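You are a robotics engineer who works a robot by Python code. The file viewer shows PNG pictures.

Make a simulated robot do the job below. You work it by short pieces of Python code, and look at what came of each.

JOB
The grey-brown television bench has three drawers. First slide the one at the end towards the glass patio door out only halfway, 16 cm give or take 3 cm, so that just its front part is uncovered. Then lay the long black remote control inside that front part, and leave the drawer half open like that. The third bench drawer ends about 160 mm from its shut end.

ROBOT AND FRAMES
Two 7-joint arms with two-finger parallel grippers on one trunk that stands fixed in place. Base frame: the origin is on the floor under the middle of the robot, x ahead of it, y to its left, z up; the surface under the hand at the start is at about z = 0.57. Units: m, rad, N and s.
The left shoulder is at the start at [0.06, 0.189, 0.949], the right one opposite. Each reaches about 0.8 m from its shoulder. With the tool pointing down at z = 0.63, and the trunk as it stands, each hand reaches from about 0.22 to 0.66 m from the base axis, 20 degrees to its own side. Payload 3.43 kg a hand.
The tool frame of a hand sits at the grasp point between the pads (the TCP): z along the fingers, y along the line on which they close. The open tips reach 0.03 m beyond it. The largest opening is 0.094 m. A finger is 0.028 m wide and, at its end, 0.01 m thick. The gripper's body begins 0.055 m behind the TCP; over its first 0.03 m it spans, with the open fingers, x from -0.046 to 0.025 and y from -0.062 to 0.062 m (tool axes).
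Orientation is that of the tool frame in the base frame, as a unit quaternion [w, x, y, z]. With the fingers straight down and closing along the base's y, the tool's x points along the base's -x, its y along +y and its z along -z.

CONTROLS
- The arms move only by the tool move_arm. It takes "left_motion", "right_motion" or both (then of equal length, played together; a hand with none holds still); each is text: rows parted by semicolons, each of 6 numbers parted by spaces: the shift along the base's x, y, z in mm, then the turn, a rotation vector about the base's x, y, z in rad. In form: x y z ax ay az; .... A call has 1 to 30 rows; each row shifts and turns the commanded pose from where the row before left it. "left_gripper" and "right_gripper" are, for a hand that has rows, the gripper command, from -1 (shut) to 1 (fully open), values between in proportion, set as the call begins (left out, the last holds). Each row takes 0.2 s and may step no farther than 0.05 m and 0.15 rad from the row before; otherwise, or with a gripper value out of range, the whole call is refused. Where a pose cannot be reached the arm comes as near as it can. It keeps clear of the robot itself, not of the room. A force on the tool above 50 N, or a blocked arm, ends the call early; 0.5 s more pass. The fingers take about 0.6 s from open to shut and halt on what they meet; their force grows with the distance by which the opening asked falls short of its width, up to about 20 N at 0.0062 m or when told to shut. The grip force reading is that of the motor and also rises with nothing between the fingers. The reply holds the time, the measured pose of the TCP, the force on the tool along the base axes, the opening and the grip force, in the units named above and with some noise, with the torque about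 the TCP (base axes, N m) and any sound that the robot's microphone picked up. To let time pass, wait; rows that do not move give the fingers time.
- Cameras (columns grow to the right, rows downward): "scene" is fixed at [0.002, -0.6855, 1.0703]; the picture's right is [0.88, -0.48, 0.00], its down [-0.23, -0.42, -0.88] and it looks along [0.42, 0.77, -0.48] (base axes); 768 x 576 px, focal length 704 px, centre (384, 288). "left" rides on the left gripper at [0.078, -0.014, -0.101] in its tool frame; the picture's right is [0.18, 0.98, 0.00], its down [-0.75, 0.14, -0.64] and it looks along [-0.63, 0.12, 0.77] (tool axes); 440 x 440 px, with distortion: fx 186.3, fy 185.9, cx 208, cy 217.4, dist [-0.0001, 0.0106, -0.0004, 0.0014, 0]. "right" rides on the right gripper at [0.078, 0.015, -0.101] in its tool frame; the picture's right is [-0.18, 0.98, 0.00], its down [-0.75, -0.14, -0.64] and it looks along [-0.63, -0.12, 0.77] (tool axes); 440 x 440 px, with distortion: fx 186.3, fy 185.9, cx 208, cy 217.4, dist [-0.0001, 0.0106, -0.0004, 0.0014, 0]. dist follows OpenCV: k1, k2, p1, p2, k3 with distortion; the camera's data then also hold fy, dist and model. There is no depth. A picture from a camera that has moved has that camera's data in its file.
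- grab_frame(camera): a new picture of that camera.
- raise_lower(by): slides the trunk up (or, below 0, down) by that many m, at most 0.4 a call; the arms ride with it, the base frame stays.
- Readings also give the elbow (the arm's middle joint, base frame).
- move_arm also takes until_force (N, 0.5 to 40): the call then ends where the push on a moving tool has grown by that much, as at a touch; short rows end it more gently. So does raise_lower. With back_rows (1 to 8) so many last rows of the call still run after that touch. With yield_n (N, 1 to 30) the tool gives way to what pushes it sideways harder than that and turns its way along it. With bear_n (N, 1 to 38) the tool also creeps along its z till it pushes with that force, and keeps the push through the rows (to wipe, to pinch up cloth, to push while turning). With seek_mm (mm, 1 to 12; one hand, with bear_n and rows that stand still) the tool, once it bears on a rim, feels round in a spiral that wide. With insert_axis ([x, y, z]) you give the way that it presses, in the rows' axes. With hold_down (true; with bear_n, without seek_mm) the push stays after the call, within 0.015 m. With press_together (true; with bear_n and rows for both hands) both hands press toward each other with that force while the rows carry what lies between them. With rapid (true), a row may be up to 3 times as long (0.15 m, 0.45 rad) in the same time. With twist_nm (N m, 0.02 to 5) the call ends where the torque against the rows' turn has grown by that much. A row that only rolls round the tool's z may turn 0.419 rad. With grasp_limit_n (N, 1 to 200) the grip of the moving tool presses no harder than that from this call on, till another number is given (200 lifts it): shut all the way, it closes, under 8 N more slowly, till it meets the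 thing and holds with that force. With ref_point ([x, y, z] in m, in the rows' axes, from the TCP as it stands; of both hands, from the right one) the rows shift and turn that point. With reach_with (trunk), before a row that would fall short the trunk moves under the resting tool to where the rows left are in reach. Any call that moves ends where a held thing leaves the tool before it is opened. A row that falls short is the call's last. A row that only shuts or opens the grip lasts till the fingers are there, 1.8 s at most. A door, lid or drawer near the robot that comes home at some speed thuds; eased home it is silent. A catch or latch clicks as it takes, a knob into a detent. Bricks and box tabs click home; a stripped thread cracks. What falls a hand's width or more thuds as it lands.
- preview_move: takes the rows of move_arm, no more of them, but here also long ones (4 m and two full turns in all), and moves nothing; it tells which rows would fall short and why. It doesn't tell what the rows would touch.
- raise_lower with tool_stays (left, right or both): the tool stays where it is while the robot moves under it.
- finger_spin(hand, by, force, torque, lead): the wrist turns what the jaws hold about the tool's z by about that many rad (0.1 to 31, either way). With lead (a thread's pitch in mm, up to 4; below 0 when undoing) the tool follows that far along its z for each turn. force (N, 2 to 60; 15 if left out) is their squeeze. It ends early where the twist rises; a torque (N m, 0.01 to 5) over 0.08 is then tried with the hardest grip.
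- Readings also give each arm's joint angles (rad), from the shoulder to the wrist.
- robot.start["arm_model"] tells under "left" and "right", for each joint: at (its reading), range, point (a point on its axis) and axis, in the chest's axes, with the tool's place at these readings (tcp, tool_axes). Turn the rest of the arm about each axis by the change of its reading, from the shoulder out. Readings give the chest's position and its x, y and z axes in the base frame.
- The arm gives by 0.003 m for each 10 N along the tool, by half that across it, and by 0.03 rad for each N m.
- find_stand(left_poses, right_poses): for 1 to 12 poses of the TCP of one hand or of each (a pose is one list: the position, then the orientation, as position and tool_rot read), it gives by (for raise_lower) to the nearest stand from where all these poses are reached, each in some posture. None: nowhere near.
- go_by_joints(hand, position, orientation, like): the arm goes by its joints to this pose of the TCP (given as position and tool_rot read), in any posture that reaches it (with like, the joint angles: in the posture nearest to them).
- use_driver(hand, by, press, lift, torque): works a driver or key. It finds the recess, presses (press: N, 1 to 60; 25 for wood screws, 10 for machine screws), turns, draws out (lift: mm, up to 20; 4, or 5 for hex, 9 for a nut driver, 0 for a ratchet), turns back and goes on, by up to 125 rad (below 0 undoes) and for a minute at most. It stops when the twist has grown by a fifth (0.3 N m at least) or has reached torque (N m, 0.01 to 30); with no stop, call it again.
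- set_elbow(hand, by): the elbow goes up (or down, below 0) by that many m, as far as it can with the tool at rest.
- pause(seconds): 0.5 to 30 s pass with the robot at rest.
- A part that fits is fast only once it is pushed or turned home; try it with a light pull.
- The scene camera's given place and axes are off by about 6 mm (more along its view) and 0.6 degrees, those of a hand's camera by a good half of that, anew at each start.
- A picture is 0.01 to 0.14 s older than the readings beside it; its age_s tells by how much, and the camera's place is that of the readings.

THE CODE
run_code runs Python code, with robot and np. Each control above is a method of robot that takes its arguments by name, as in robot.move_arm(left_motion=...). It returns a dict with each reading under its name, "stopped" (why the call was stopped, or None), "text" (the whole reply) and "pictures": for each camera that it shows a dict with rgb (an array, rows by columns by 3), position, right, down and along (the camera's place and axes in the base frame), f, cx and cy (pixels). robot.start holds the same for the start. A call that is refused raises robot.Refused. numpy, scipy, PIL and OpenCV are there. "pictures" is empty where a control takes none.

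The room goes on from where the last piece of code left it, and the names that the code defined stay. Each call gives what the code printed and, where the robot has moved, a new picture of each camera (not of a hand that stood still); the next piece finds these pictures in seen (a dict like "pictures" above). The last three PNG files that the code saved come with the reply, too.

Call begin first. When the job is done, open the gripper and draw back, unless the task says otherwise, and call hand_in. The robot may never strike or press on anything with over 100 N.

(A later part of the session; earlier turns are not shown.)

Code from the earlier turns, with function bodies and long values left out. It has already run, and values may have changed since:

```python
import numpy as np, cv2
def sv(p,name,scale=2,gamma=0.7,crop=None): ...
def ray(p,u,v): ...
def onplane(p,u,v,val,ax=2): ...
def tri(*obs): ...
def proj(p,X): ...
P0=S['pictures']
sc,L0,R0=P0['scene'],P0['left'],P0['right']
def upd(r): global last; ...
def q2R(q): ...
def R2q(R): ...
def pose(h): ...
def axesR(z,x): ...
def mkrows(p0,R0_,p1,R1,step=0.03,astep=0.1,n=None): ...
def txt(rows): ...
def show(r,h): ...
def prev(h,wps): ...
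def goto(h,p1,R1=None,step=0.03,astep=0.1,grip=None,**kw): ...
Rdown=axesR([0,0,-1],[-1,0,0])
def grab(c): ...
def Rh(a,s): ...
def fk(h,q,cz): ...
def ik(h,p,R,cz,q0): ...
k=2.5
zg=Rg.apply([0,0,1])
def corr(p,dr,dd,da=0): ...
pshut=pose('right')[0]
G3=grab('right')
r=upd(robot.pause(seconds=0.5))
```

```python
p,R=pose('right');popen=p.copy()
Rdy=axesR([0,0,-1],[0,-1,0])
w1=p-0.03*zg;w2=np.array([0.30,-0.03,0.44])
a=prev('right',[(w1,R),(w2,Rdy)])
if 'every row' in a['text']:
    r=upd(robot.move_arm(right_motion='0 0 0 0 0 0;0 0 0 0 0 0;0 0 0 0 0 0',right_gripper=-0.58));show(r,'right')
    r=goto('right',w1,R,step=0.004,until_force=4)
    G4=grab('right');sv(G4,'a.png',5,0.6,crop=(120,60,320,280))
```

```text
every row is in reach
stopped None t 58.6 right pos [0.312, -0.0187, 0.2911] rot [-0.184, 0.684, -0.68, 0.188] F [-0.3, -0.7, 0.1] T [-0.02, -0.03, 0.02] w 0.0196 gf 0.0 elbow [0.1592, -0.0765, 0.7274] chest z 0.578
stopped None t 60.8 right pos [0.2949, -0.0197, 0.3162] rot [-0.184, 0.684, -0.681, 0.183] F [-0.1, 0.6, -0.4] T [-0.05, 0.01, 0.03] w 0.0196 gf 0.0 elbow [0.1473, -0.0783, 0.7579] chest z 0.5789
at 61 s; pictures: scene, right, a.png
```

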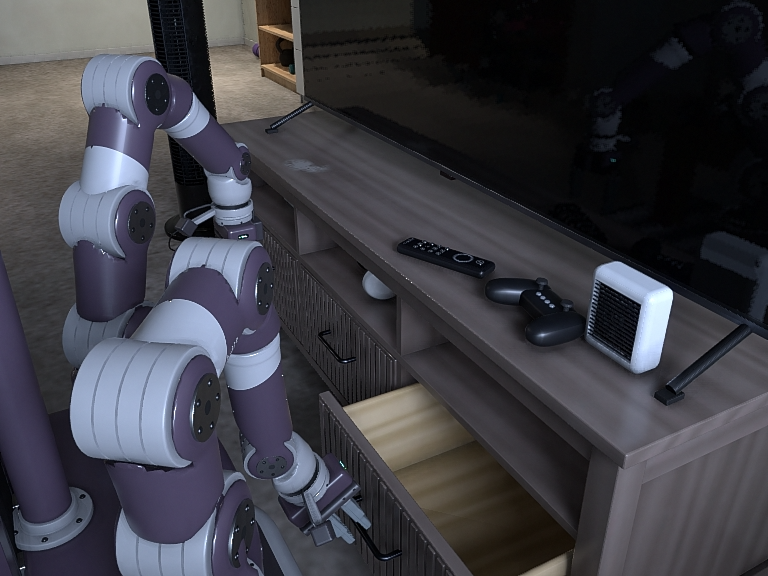

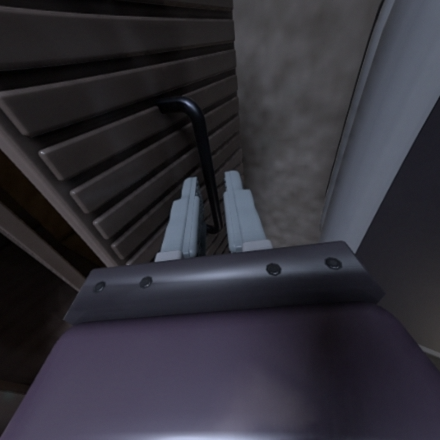

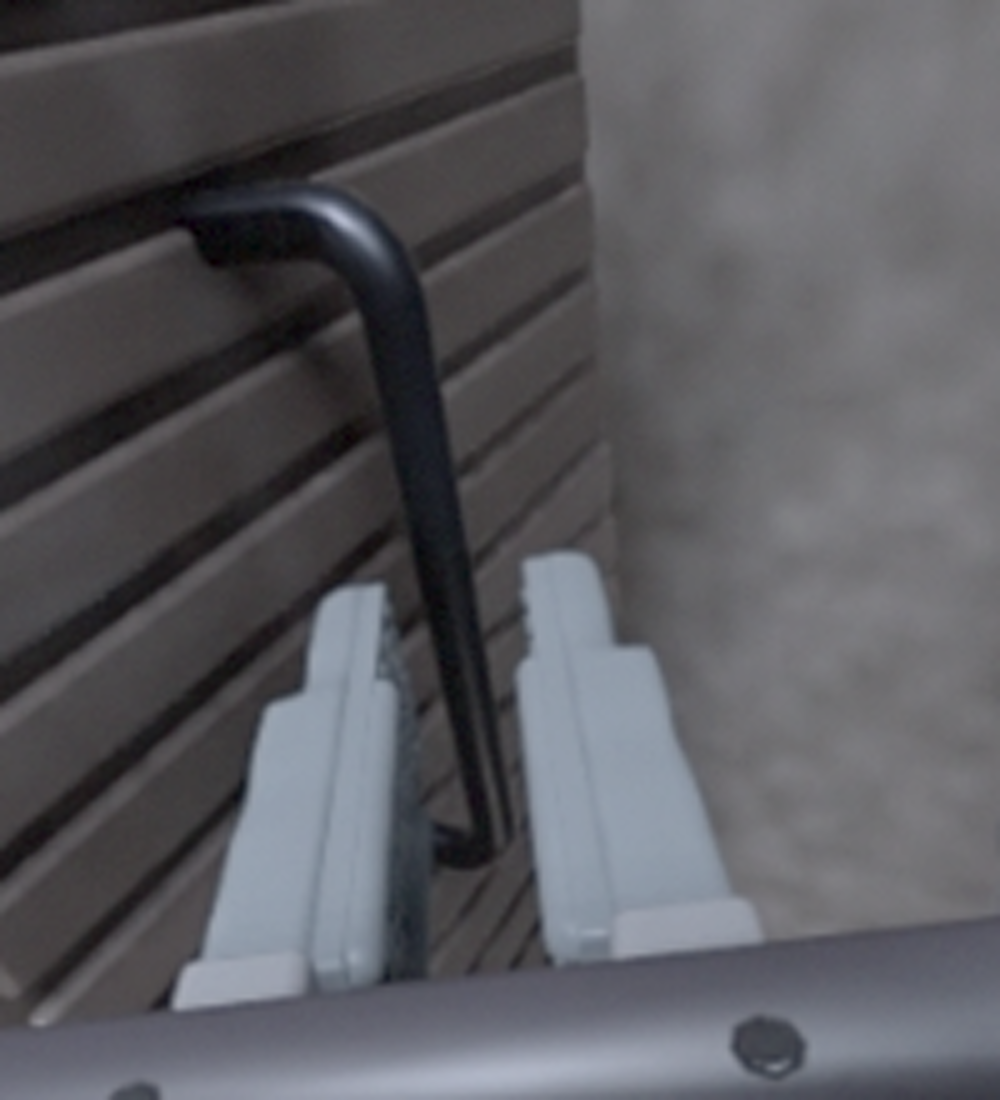

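```python
goto('right',w2,Rdy,step=0.012,astep=0.06)
a=prev('right',[([0.33,-0.03,0.48],Rdy),([0.42,-0.06,0.50],Rdy)])
if 'every row' in a['text']:
    goto('right',[0.33,-0.03,0.48],Rdy,grip=1);robot.pause(seconds=0.5);D0=grab('right')
    goto('right',[0.40,-0.10,0.53],Rdy);robot.pause(seconds=0.5);D1=grab('right')
    sv(D0,'a.png',2.5,0.6);sv(D1,'b.png',2.5,0.6)
```

```text
stopped None t 64.0 right pos [0.3006, -0.0281, 0.4406] rot [0.0, -0.707, 0.707, -0.003] F [-0.6, 0.8, 0.2] T [0.0, 0.02, 0.02] w 0.0196 gf 0.1 elbow [0.1707, -0.1148, 0.8709] chest z 0.5783
every row is in reach
stopped None t 65.2 right pos [0.3289, -0.0309, 0.4793] rot [0.003, 0.708, -0.707, 0.0] F [-0.2, 0.7, -0.3] T [0.02, -0.01, 0.0] w 0.0936 gf 0.0 elbow [0.1625, -0.1247, 0.8746] chest z 0.5783
stopped None t 67.0 right pos [0.402, -0.1027, 0.5326] rot [-0.004, 0.708, -0.707, -0.002] F [-0.5, -0.5, 0.7] T [0.0, 0.02, 0.03] w 0.0936 gf 0.1 elbow [0.1706, -0.1604, 0.8783] chest z 0.5783
at 68 s; pictures: scene, right, a.png, b.png
```

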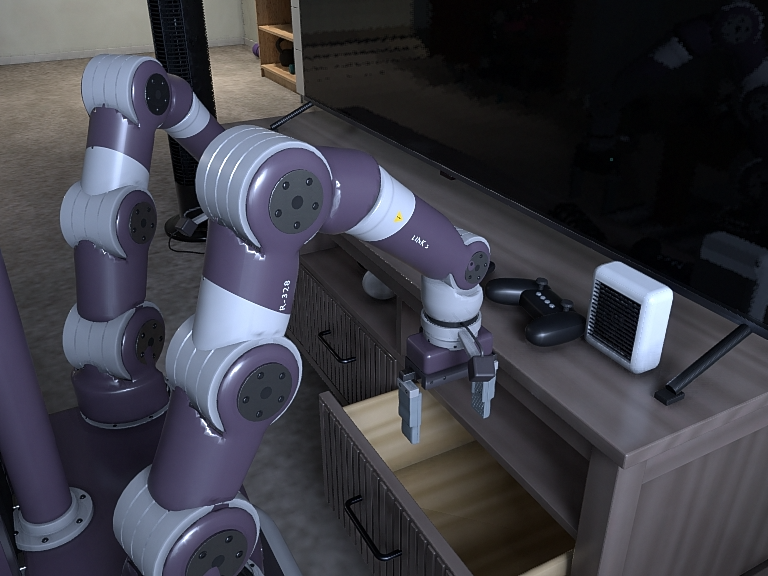

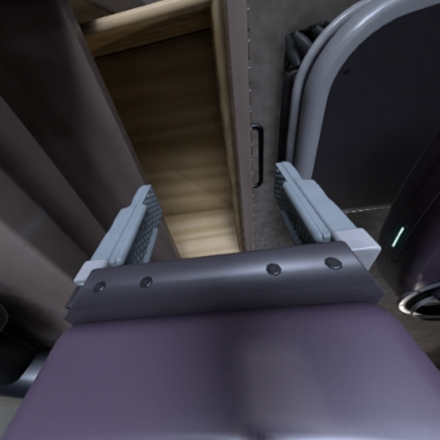

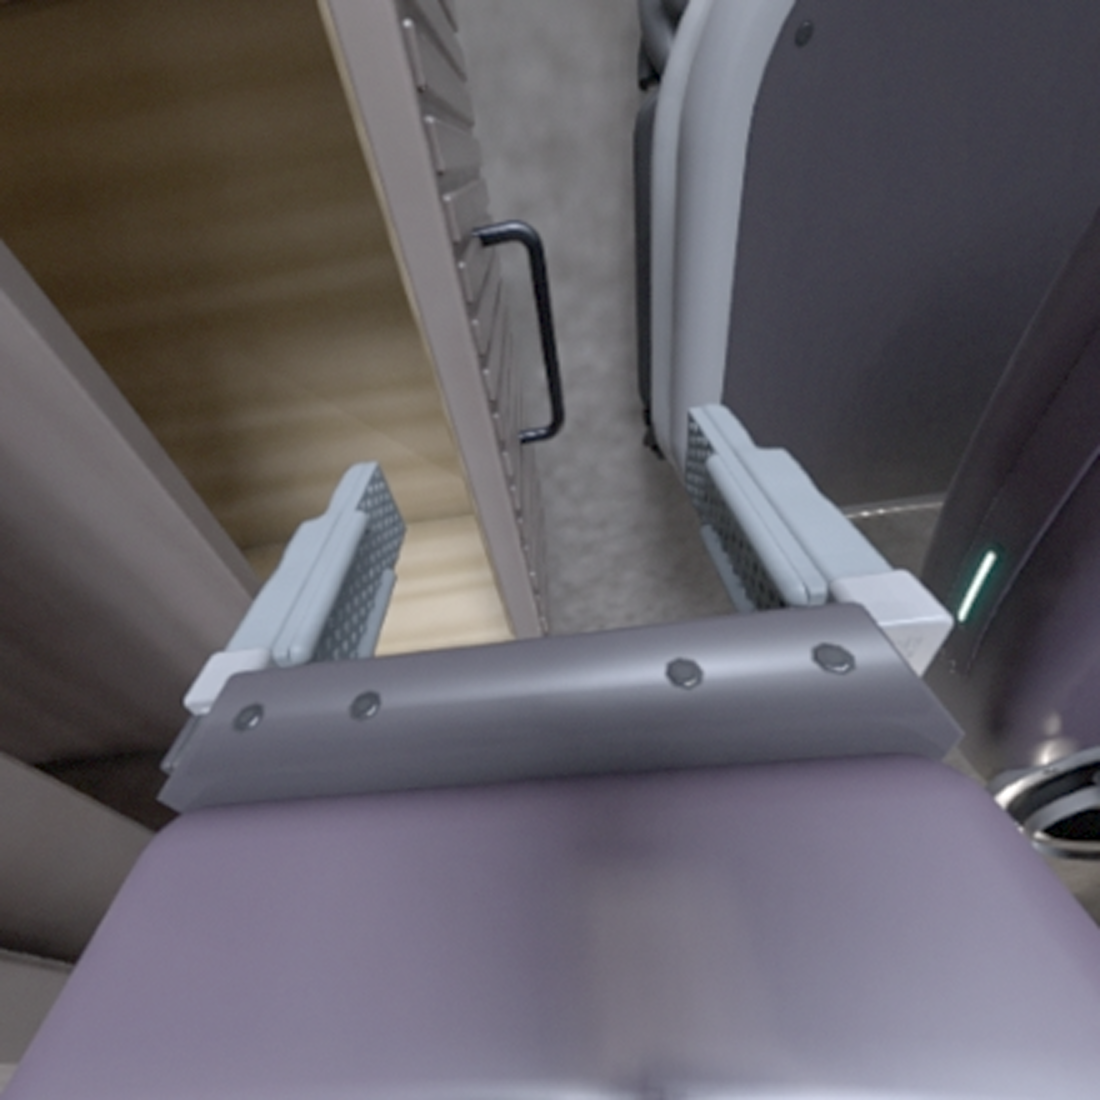

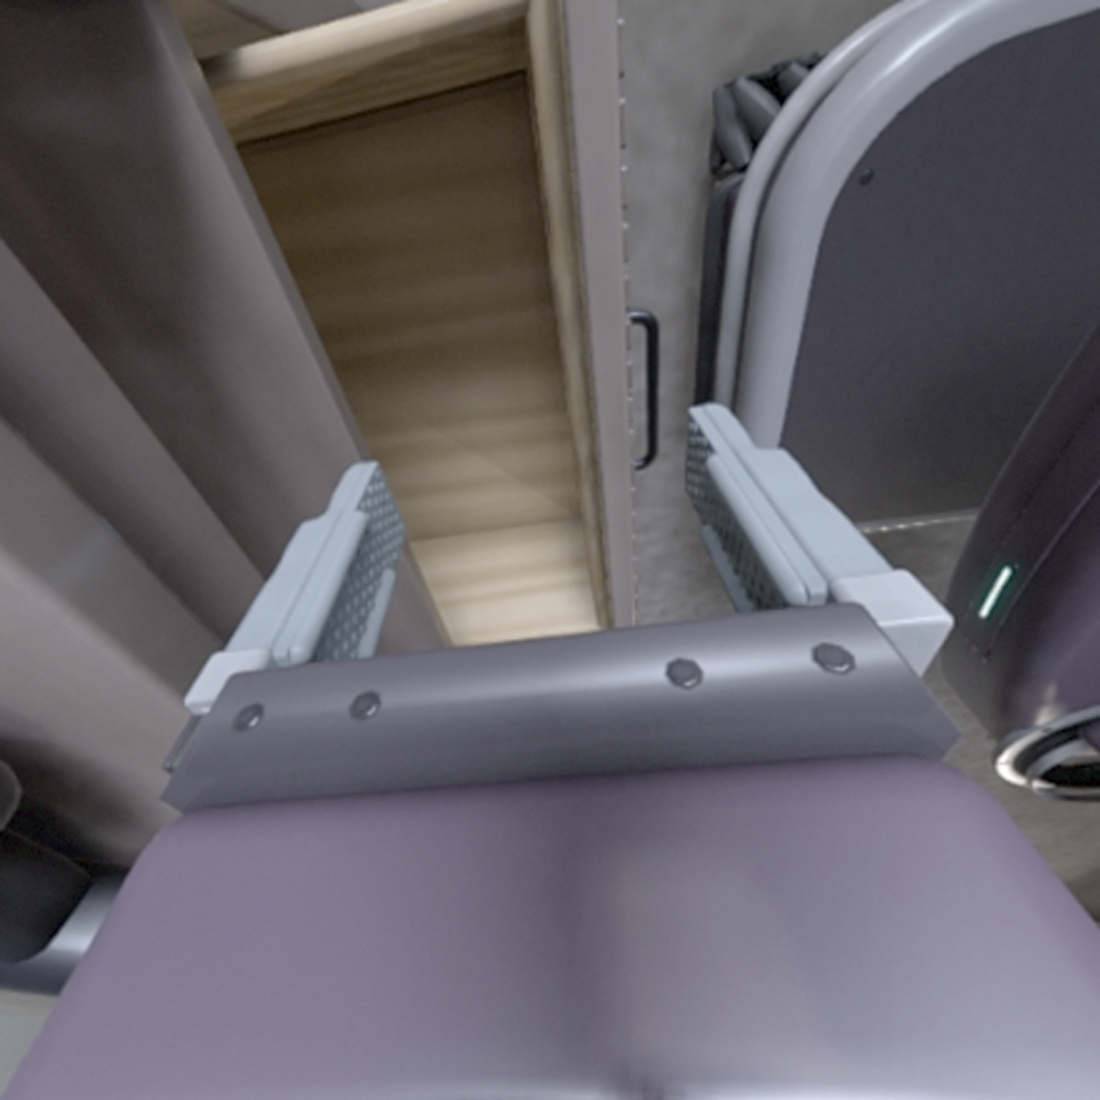

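```python
C0,C1=corr(D0,-0.004,0),corr(D1,-0.004,0)
scn=seen['scene']
print('handle',tri((C0,530/k,235/k),(C1,650/k,320/k)),tri((C0,556/k,430/k),(C1,650/k,460/k)))
for z in (0.365,0.37,0.375):
    print(z,'front top inner',[onplane(C,u/k,v/k,z)[:2] for C,u,v in ((C0,330,0),(C0,517,638),(C1,567,0),(C1,613,627))])
    print(z,'front top outer',[onplane(C,u/k,v/k,z)[:2] for C,u,v in ((C0,393,0),(C0,540,636),(C1,617,0),(C1,634,625))])
    print(z,'box front inner',[onplane(C,u/k,v/k,z-0.02)[:2] for C,u,v in ((C0,317,0),(C0,512,638),(C1,545,0),(C1,603,627))])
    print(z,'rail',[onplane(C,u/k,v/k,z+0.02)[:2] for C,u,v in ((C0,0,240),(C0,262,582),(C1,200,66),(C1,450,645))])
for z in (0.13,0.14,0.15,0.16):
    print(z,'floor corners',onplane(C1,525/k,69/k,z),onplane(C1,581/k,518/k,z),onplane(C0,470/k,514/k,z),onplane(scn,395,470,z),onplane(scn,473,441,z))
sv(scn,'a.png',4,0.7,crop=(300,290,620,576))
sv(P0['scene'],'b.png',5,0.7,crop=(510,20,720,250))
```

```text
handle (array([ 0.3187, -0.0721,  0.2771]), [0.0005, 0.0005]) (array([0.3195, 0.0431, 0.279 ]), [0.0015, 0.0015])
0.365 front top inner [array([ 0.369 , -0.1501]), array([0.3696, 0.1596]), array([ 0.3678, -0.2177]), array([0.3695, 0.1539])]
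0.365 front top outer [array([ 0.3502, -0.1469]), array([0.3528, 0.1605]), array([ 0.3493, -0.2141]), array([0.3511, 0.1545])]
0.365 box front inner [array([ 0.3778, -0.1549]), array([0.3783, 0.1834]), array([ 0.3747, -0.2221]), array([0.3772, 0.1771])]
0.365 rail [array([ 0.5021, -0.1142]), array([0.5032, 0.0565]), array([ 0.5051, -0.223 ]), array([0.5101, 0.1282])]
0.37 front top inner [array([ 0.3678, -0.1491]), array([0.3685, 0.1535]), array([ 0.3682, -0.217 ]), array([0.3699, 0.1477])]
0.37 front top outer [array([ 0.3495, -0.1459]), array([0.352 , 0.1543]), array([ 0.3501, -0.2135]), array([0.3518, 0.1482])]
0.37 box front inner [array([ 0.3766, -0.1539]), array([0.377 , 0.1773]), array([ 0.375 , -0.2213]), array([0.3775, 0.1709])]
0.37 rail [array([ 0.4974, -0.114 ]), array([0.4985, 0.0523]), array([ 0.5028, -0.2222]), array([0.5077, 0.122 ])]
0.375 front top inner [array([ 0.3667, -0.1481]), array([0.3673, 0.1474]), array([ 0.3686, -0.2163]), array([0.3703, 0.1414])]
0.375 front top outer [array([ 0.3488, -0.145 ]), array([0.3512, 0.1482]), array([ 0.3509, -0.2129]), array([0.3526, 0.142 ])]
0.375 box front inner [array([ 0.3754, -0.1528]), array([0.3757, 0.1712]), array([ 0.3753, -0.2206]), array([0.3777, 0.1647])]
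0.375 rail [array([ 0.4928, -0.1138]), array([0.4938, 0.0482]), array([ 0.5005, -0.2213]), array([0.5053, 0.1158])]
0.13 floor corners [ 0.3814 -0.2233  0.13  ] [0.3802 0.2091 0.13  ] [0.4367 0.208  0.13  ] [0.5034 0.1907 0.13  ] [0.6808 0.1878 0.13  ]
0.14 floor corners [ 0.3816 -0.2224  0.14  ] [0.3805 0.2013 0.14  ] [0.4341 0.201  0.14  ] [0.4981 0.1814 0.14  ] [0.6736 0.1786 0.14  ]
0.15 floor corners [ 0.3818 -0.2216  0.15  ] [0.3807 0.1936 0.15  ] [0.4315 0.1941 0.15  ] [0.4928 0.1721 0.15  ] [0.6664 0.1693 0.15  ]
0.16 floor corners [ 0.382  -0.2207  0.16  ] [0.3809 0.1859 0.16  ] [0.4289 0.1871 0.16  ] [0.4874 0.1628 0.16  ] [0.6591 0.16   0.16  ]
at 68 s; pictures: a.png, b.png
```

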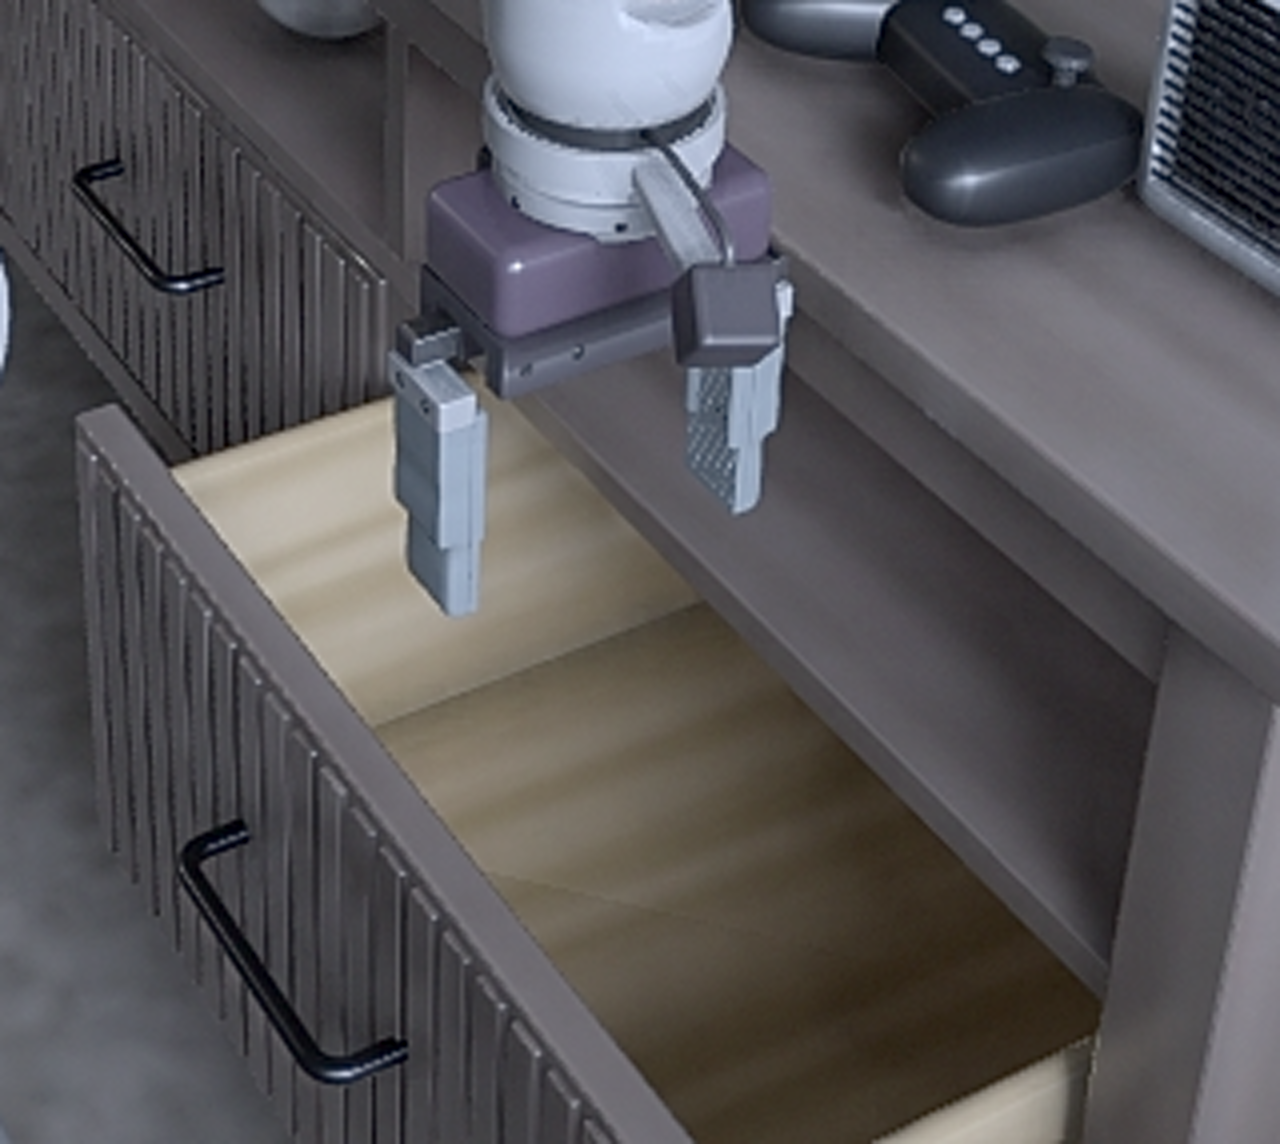

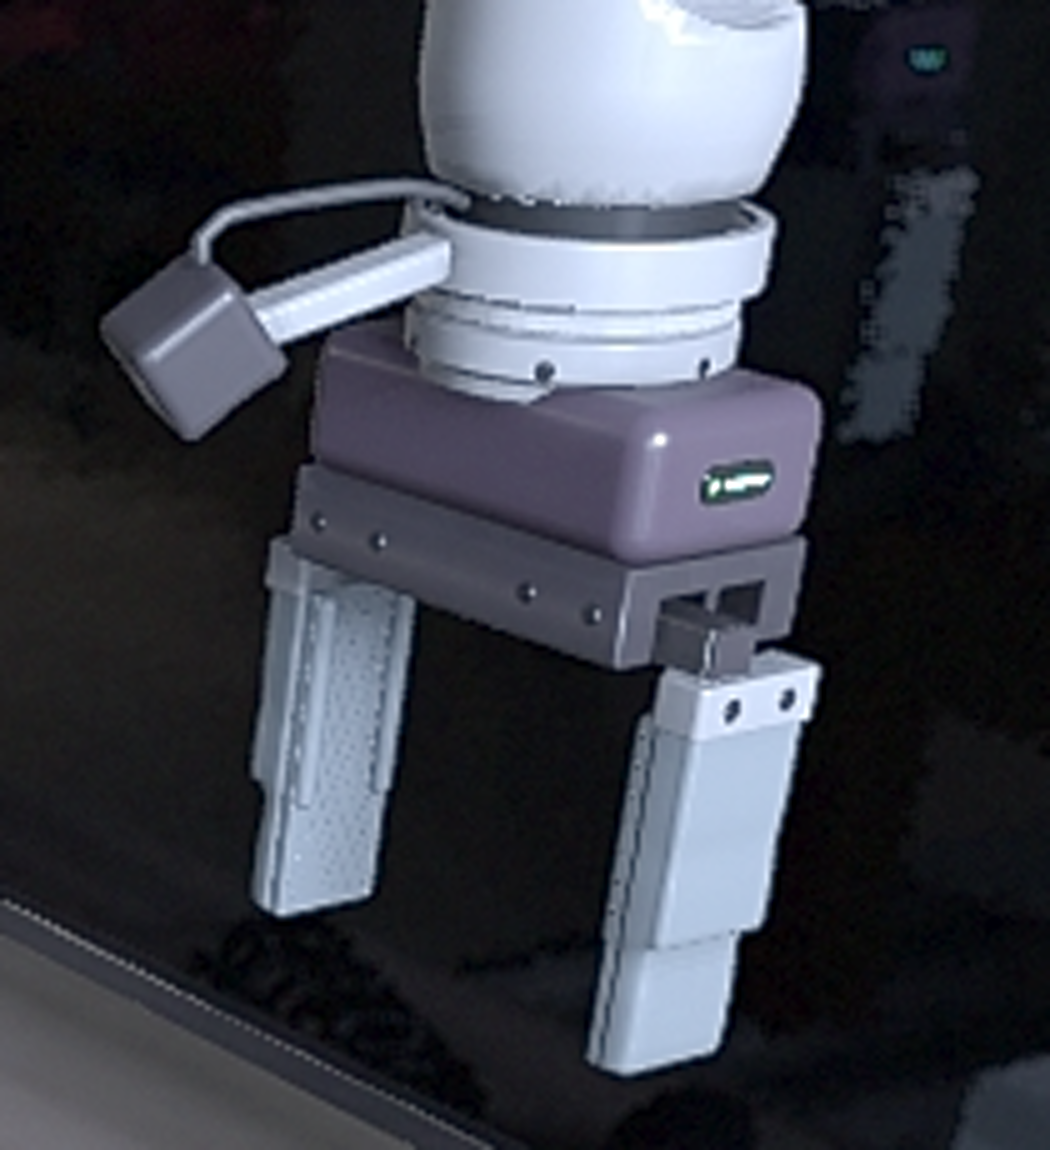

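```python
a=prev('right',[([0.28,-0.40,0.56],Rdown)])
goto('right',[0.28,-0.40,0.56],Rdown)
r=upd(robot.raise_lower(by=0.24));show(r,'left');show(r,'right')
Rly=axesR([0,0,-1],[-0.3,1,0]);Rlm=axesR([0,0,-1],[0.3,-1,0])
for Rr in (Rly,Rlm):
    a=prev('left',[([0.45,0.28,0.75],Rdown),([0.56,0.2,0.72],Rr),([0.57,0.2,0.595],Rr)])
```

```text
every row is in reach
stopped None t 71.2 right pos [0.2799, -0.3973, 0.5578] rot [-0.002, 0.003, 1.0, 0.005] F [-0.8, -0.7, -0.3] T [-0.02, 0.01, 0.0] w 0.0936 gf 0.1 elbow [0.1091, -0.2342, 0.8903] chest z 0.5783
stopped None t 74.5 left pos [0.3005, 0.4223, 0.7504] rot [0.0, 0.0, 1.0, 0.001] F [-0.4, 0.4, 0.7] T [0.0, -0.01, -0.02] w 0.0942 gf 0.0 elbow [0.1387, 0.2669, 1.1156] chest z 0.8153
stopped None t 74.5 right pos [0.2797, -0.3969, 0.798] rot [-0.003, 0.003, 1.0, 0.003] F [0.7, -0.4, 0.0] T [-0.01, -0.02, 0.02] w 0.0936 gf 0.1 elbow [0.1065, -0.2313, 1.1324] chest z 0.8153
left hand would fall short: row 2, 3 (row 2: joint 6 at its end (1 is at the shoulder); short by 0.072 m and 0.663 rad; another posture of the arm reaches the last pose; with reach_with the robot looks for a place from which the rows are in reach)
left hand would fall short: row 2, 3 (row 2: joint 6 at its end (1 is at the shoulder); short by 0.068 m and 0.908 rad; another posture of the arm reaches the last pose; with reach_with the robot looks for a place from which the rows are in reach)
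at 74 s; pictures: scene, right, left
```

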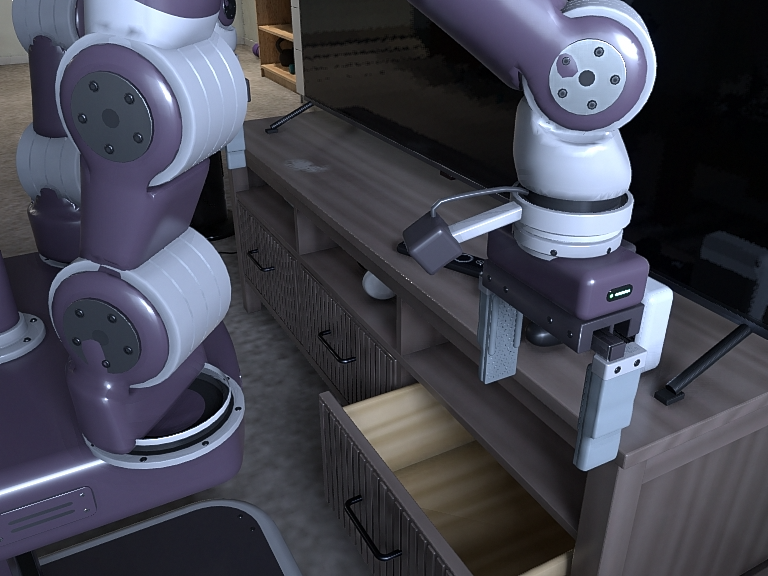

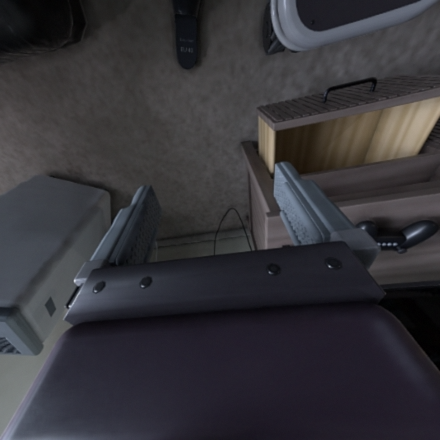

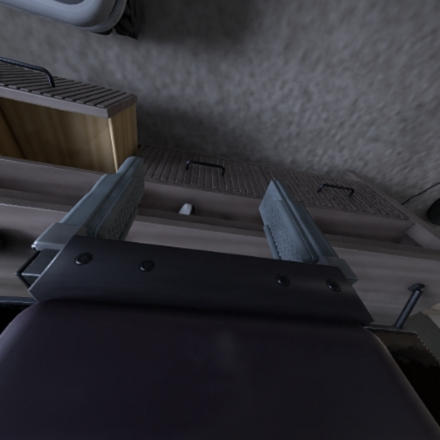

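```python
r=upd(robot.raise_lower(by=0.08));show(r,'left')
for Rr in (Rly,Rlm):
    a=prev('left',[([0.45,0.28,0.75],Rdown),([0.56,0.2,0.72],Rr),([0.57,0.2,0.595],Rr)])
```

```text
stopped None t 76.0 left pos [0.3007, 0.4209, 0.8311] rot [0.0, 0.0, 1.0, 0.001] F [0.6, -0.5, 0.1] T [-0.01, -0.02, -0.03] w 0.0942 gf 0.1 elbow [0.1406, 0.2681, 1.1953] chest z 0.9
every row is in reach
every row is in reach
at 76 s; pictures: scene, right, left
```

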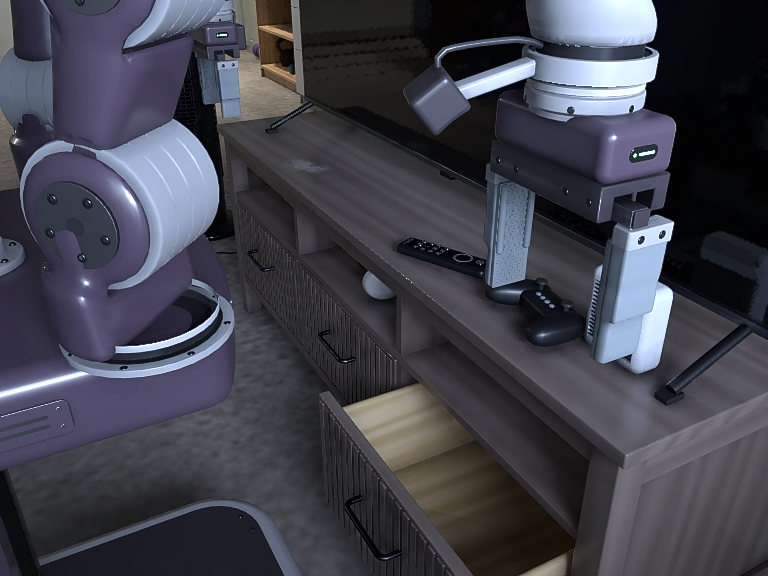

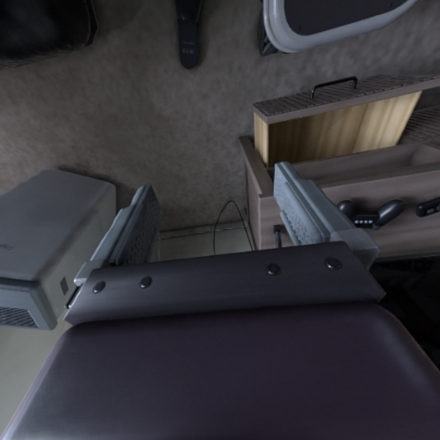

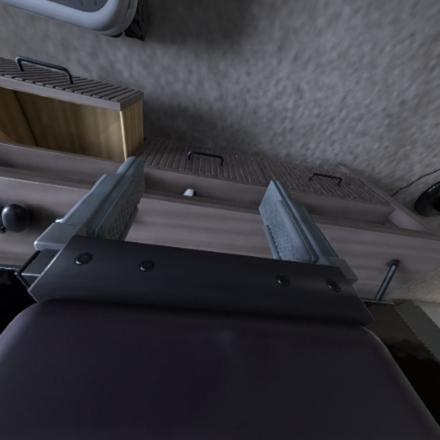

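```python
goto('left',[0.50,0.21,0.72],Rdown);robot.pause(seconds=0.5);M0=grab('left')
goto('left',[0.56,0.20,0.70],Rly);robot.pause(seconds=0.5);M1=grab('left')
sv(M0,'a.png',2.5,0.6);sv(M1,'b.png',2.5,0.6);sv(P0['scene'],'c.png',8,0.7,crop=(385,220,515,295))
```

```text
stopped None t 79.3 left pos [0.5012, 0.2139, 0.7197] rot [0.0, 0.0, 1.0, 0.002] F [0.6, -0.2, -0.8] T [0.01, 0.0, 0.0] w 0.0942 gf 0.0 elbow [0.2976, 0.2015, 1.1073] chest z 0.9
stopped None t 83.2 left pos [0.5573, 0.1945, 0.7013] rot [0.0, 0.597, 0.802, -0.003] F [0.0, 0.0, 0.5] T [-0.04, -0.02, 0.0] w 0.0942 gf 0.0 elbow [0.3332, 0.1913, 1.0612] chest z 0.8976
at 84 s; pictures: scene, left, a.png, b.png, c.png
```

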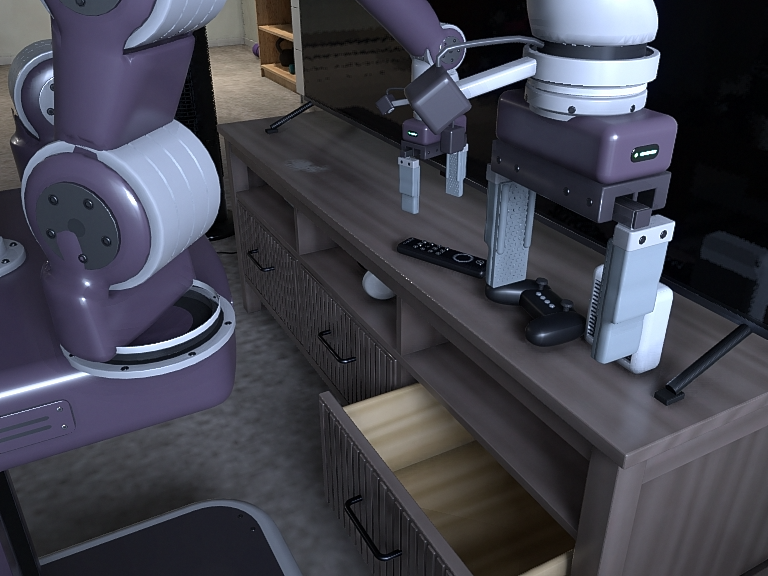

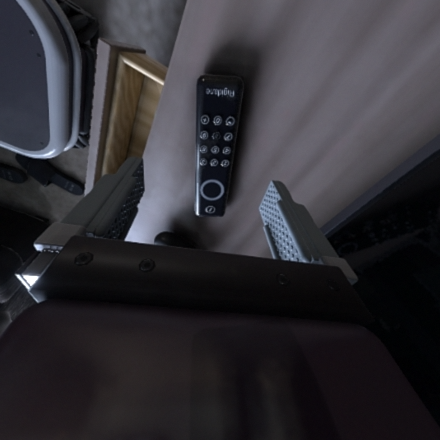

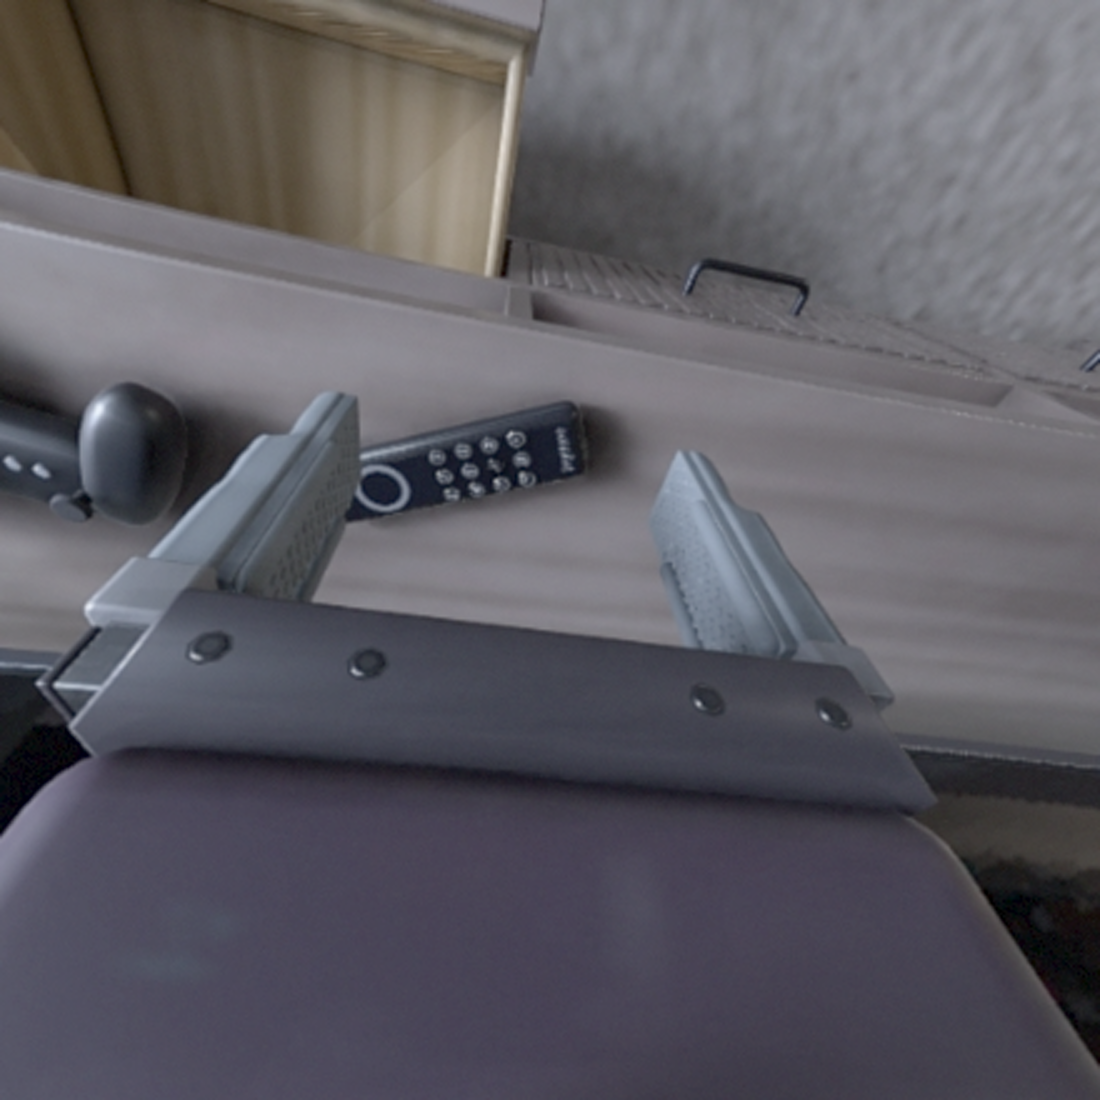

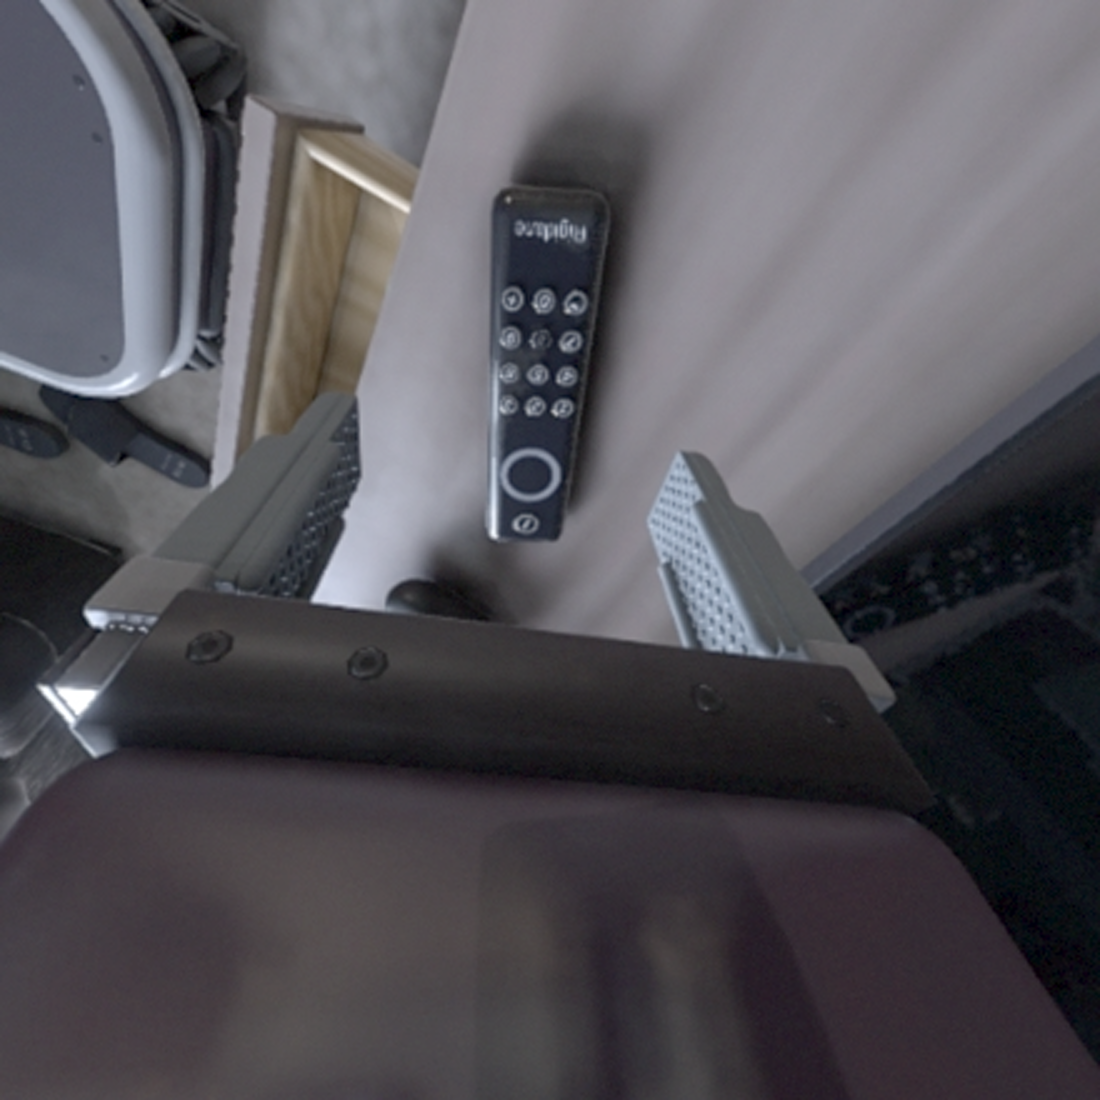

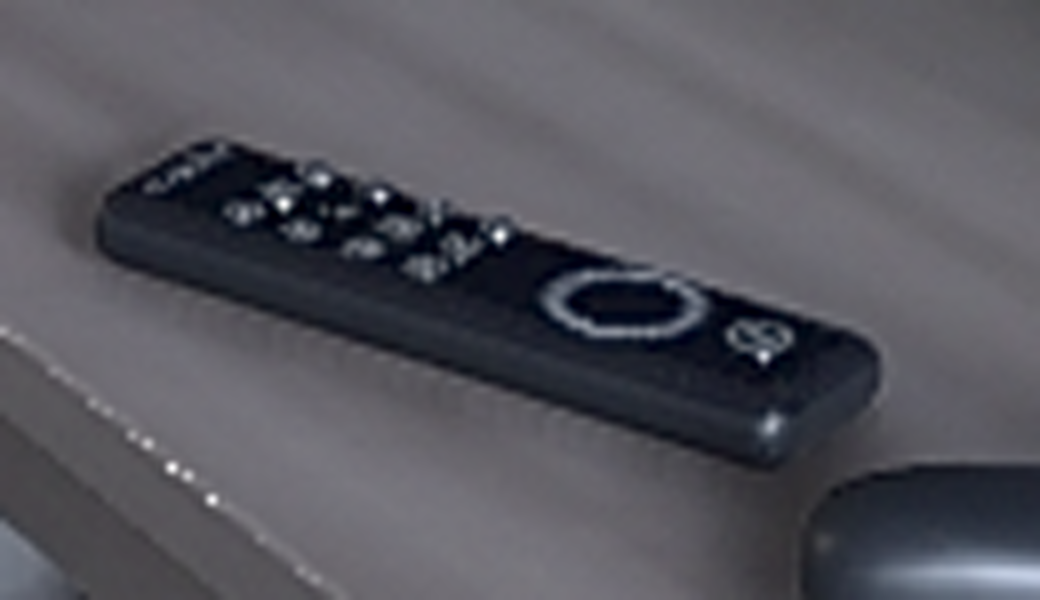

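```python
p,R=pose('left')
for s in (1,-1):
    print(s,proj(M1,p+R.apply([0.014,s*0.0471,0.03]))*k, proj(M1,p+R.apply([-0.014,s*0.0471,0.03]))*k)
print('obs +: (682,451),(650,520); -: (357,398),(360,470)')
for dr,dd in ((0,0),(-0.002,0),(-0.003,0.002),(-0.003,-0.002)):
    A,B,Cc=corr(M0,dr,dd),corr(M1,dr,dd),corr(L0,dr,dd)
    print(dr,dd,'ring',tri((A,381/k,488/k),(B,531/k,474/k),(Cc,460/k,498/k)),'b1',tri((A,516/k,438/k),(B,512/k,299/k)),'b2',tri((A,527/k,479/k),(B,576/k,302/k)),'b3',tri((A,437/k,457/k),(B,508/k,405/k)))
for z in (0.575,0.58):
    print(z,[onplane(M1,u/k,v/k,z) for u,v in ((493,192),(610,196),(487,540),(560,542))])
```

```text
1 [664.0469 462.3838] [633.9444 530.2847]
-1 [360.7315 410.1604] [363.2256 488.9155]
obs +: (682,451),(650,520); -: (357,398),(360,470)
0 0 ring (array([0.5919, 0.1472, 0.5795]), [0.0015, 0.0019, 0.0005]) b1 (array([0.5425, 0.2216, 0.5821]), [0.0016, 0.0016]) b2 (array([0.5674, 0.233 , 0.5821]), [0.0018, 0.0018]) b3 (array([0.5617, 0.1792, 0.5835]), [0.0014, 0.0014])
-0.002 0 ring (array([0.5908, 0.1458, 0.5806]), [0.002, 0.0032, 0.0012]) b1 (array([0.5411, 0.2202, 0.5842]), [0.0026, 0.0026]) b2 (array([0.5659, 0.2315, 0.5841]), [0.0028, 0.0028]) b3 (array([0.5602, 0.1781, 0.5854]), [0.0024, 0.0024])
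-0.003 0.002 ring (array([0.5899, 0.1456, 0.5853]), [0.0019, 0.0035, 0.0015]) b1 (array([0.5406, 0.2192, 0.5897]), [0.0027, 0.0027]) b2 (array([0.5649, 0.2303, 0.5896]), [0.0029, 0.0029]) b3 (array([0.5594, 0.1779, 0.5908]), [0.0025, 0.0025])
-0.003 -0.002 ring (array([0.5906, 0.1446, 0.5771]), [0.0027, 0.0041, 0.0016]) b1 (array([0.5402, 0.2199, 0.5808]), [0.0036, 0.0036]) b2 (array([0.5653, 0.2313, 0.5805]), [0.0037, 0.0037]) b3 (array([0.5596, 0.1774, 0.5818]), [0.0033, 0.0033])
0.575 [array([0.5187, 0.2514, 0.575 ]), array([0.5596, 0.2711, 0.575 ]), array([0.5903, 0.0911, 0.575 ]), array([0.6319, 0.111 , 0.575 ])]
0.58 [array([0.5188, 0.2518, 0.58  ]), array([0.5588, 0.2711, 0.58  ]), array([0.5888, 0.095 , 0.58  ]), array([0.6295, 0.1145, 0.58  ])]
at 84 s; pictures: none, as the robot has not moved
```

```python
Rr=axesR([0,0,-1],[-0.41,0.912,0]);cr=np.array([0.5735,0.183])
goto('left',[cr[0],cr[1],0.625],Rr,step=0.015,grip=0.55);r=upd(robot.pause(seconds=0.5));show(r,'left')
M2=grab('left');sv(M2,'a.png',2.5,0.6)
```

```text
stopped None t 85.7 left pos [0.5747, 0.1832, 0.6261] rot [-0.003, 0.545, 0.839, -0.002] F [0.6, -0.4, 0.5] T [-0.02, 0.01, 0.03] w 0.073 gf 0.1 elbow [0.3609, 0.1871, 1.001] chest z 0.8976
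stopped None t 86.2 left pos [0.5747, 0.1832, 0.6262] rot [-0.003, 0.545, 0.839, -0.002] F [0.4, -0.4, 0.1] T [-0.01, -0.02, -0.03] w 0.073 gf 0.1 elbow [0.3609, 0.1871, 1.001] chest z 0.8976
at 86 s; pictures: scene, left, a.png
```

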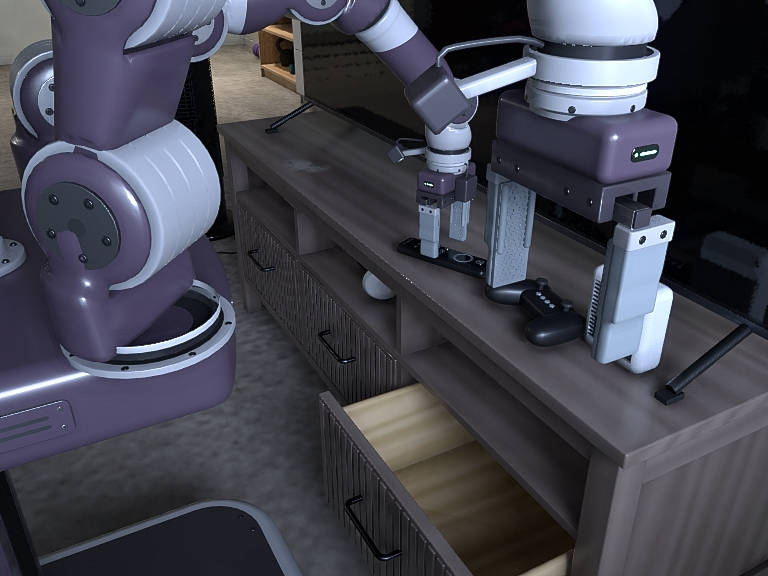

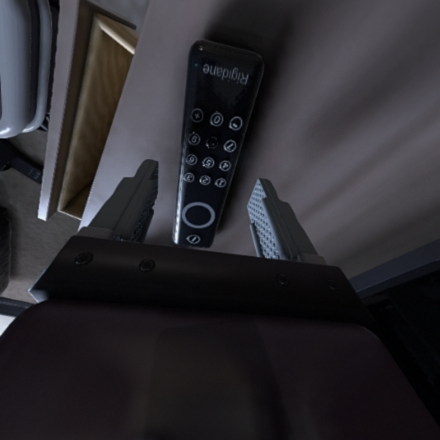

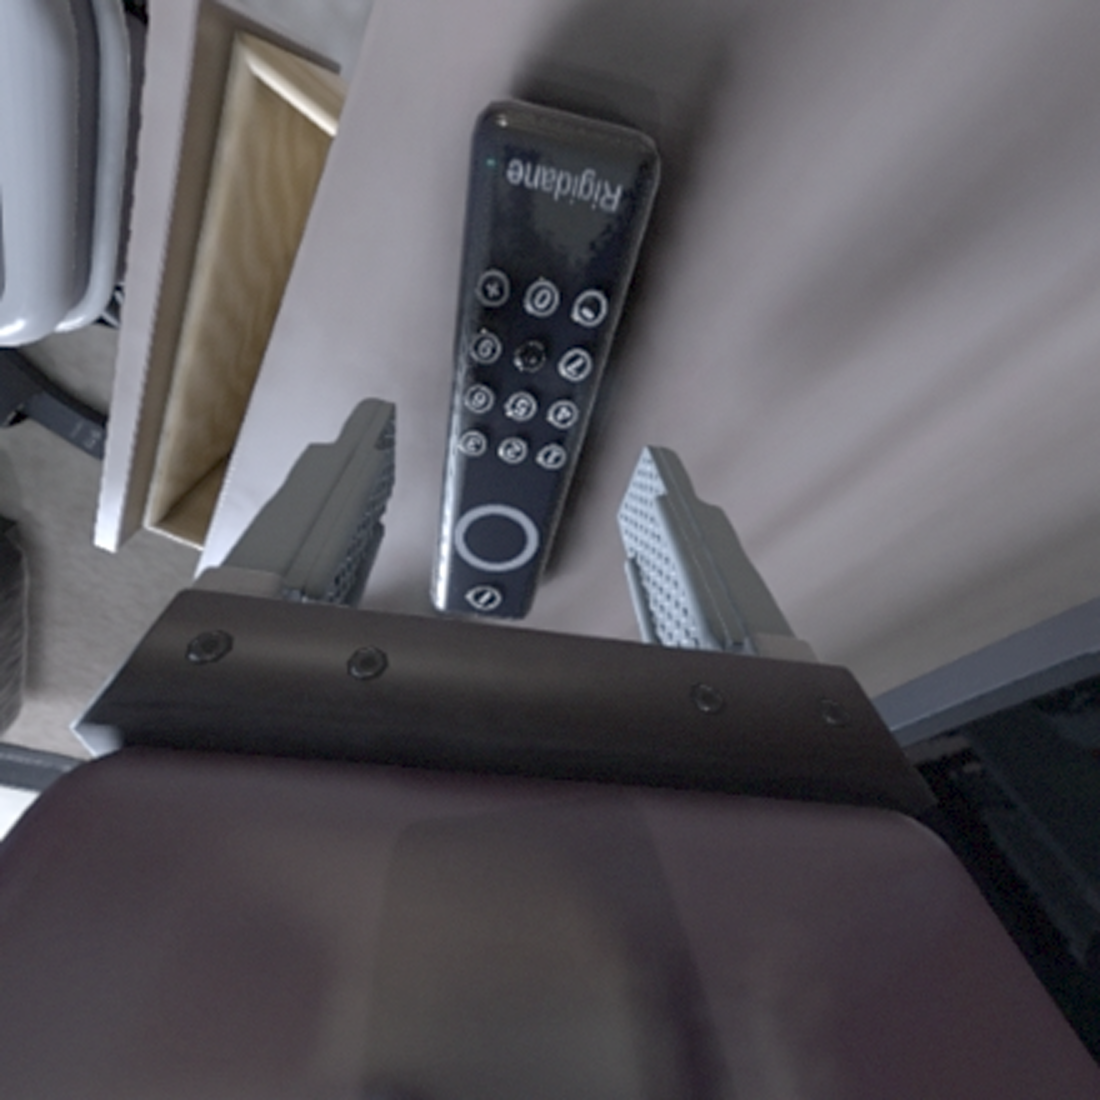

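```python
p,R=pose('left')
print('ring',tri((M1,531/k,474/k),(M2,496/k,538/k),(M0,381/k,488/k)))
for u,v in ((480,108),(660,145),(432,612),(530,618)): print(R.inv().apply(onplane(M2,u/k,v/k,0.578)-p))
r=upd(robot.move_arm(left_motion=';'.join(['0 0 -4 0 0 0']*5+['0 0 -2 0 0 0']*11),until_force=3));show(r,'left')
if r['stopped']:
    ztouch=pose('left')[0][2]
    r=upd(robot.move_arm(left_motion='0 0 1.5 0 0 0;0 0 1.5 0 0 0;0 0 0 0 0 0;0 0 0 0 0 0'));show(r,'left')
M3=grab('left');sv(M3,'a.png',2.5,0.6)
```

```text
ring (array([0.5897, 0.1478, 0.5823]), [0.0025, 0.0016, 0.0016])
[ 0.0849 -0.0249  0.0486]
[0.0863 0.0189 0.0483]
[-0.0937 -0.0247  0.0481]
[-0.0889  0.0221  0.0478]
stopped stopped in row 10 (left hand): the force on the tool changed by as much as was asked; the commanded pose now lies on the row's line, as far along as the tool got t 88.7 left pos [0.5735, 0.1859, 0.6] rot [-0.001, 0.545, 0.838, 0.0] F [0.1, 0.0, 0.9] T [-0.01, -0.01, 0.01] w 0.0731 gf 0.3 elbow [0.3654, 0.187, 0.9797] chest z 0.8975
stopped None t 89.8 left pos [0.574, 0.1849, 0.6018] rot [-0.002, 0.545, 0.838, -0.001] F [-0.3, 0.2, 0.3] T [-0.03, -0.02, -0.01] w 0.073 gf 0.1 elbow [0.3648, 0.1868, 0.9833] chest z 0.8976
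at 90 s; pictures: scene, left, a.png
```

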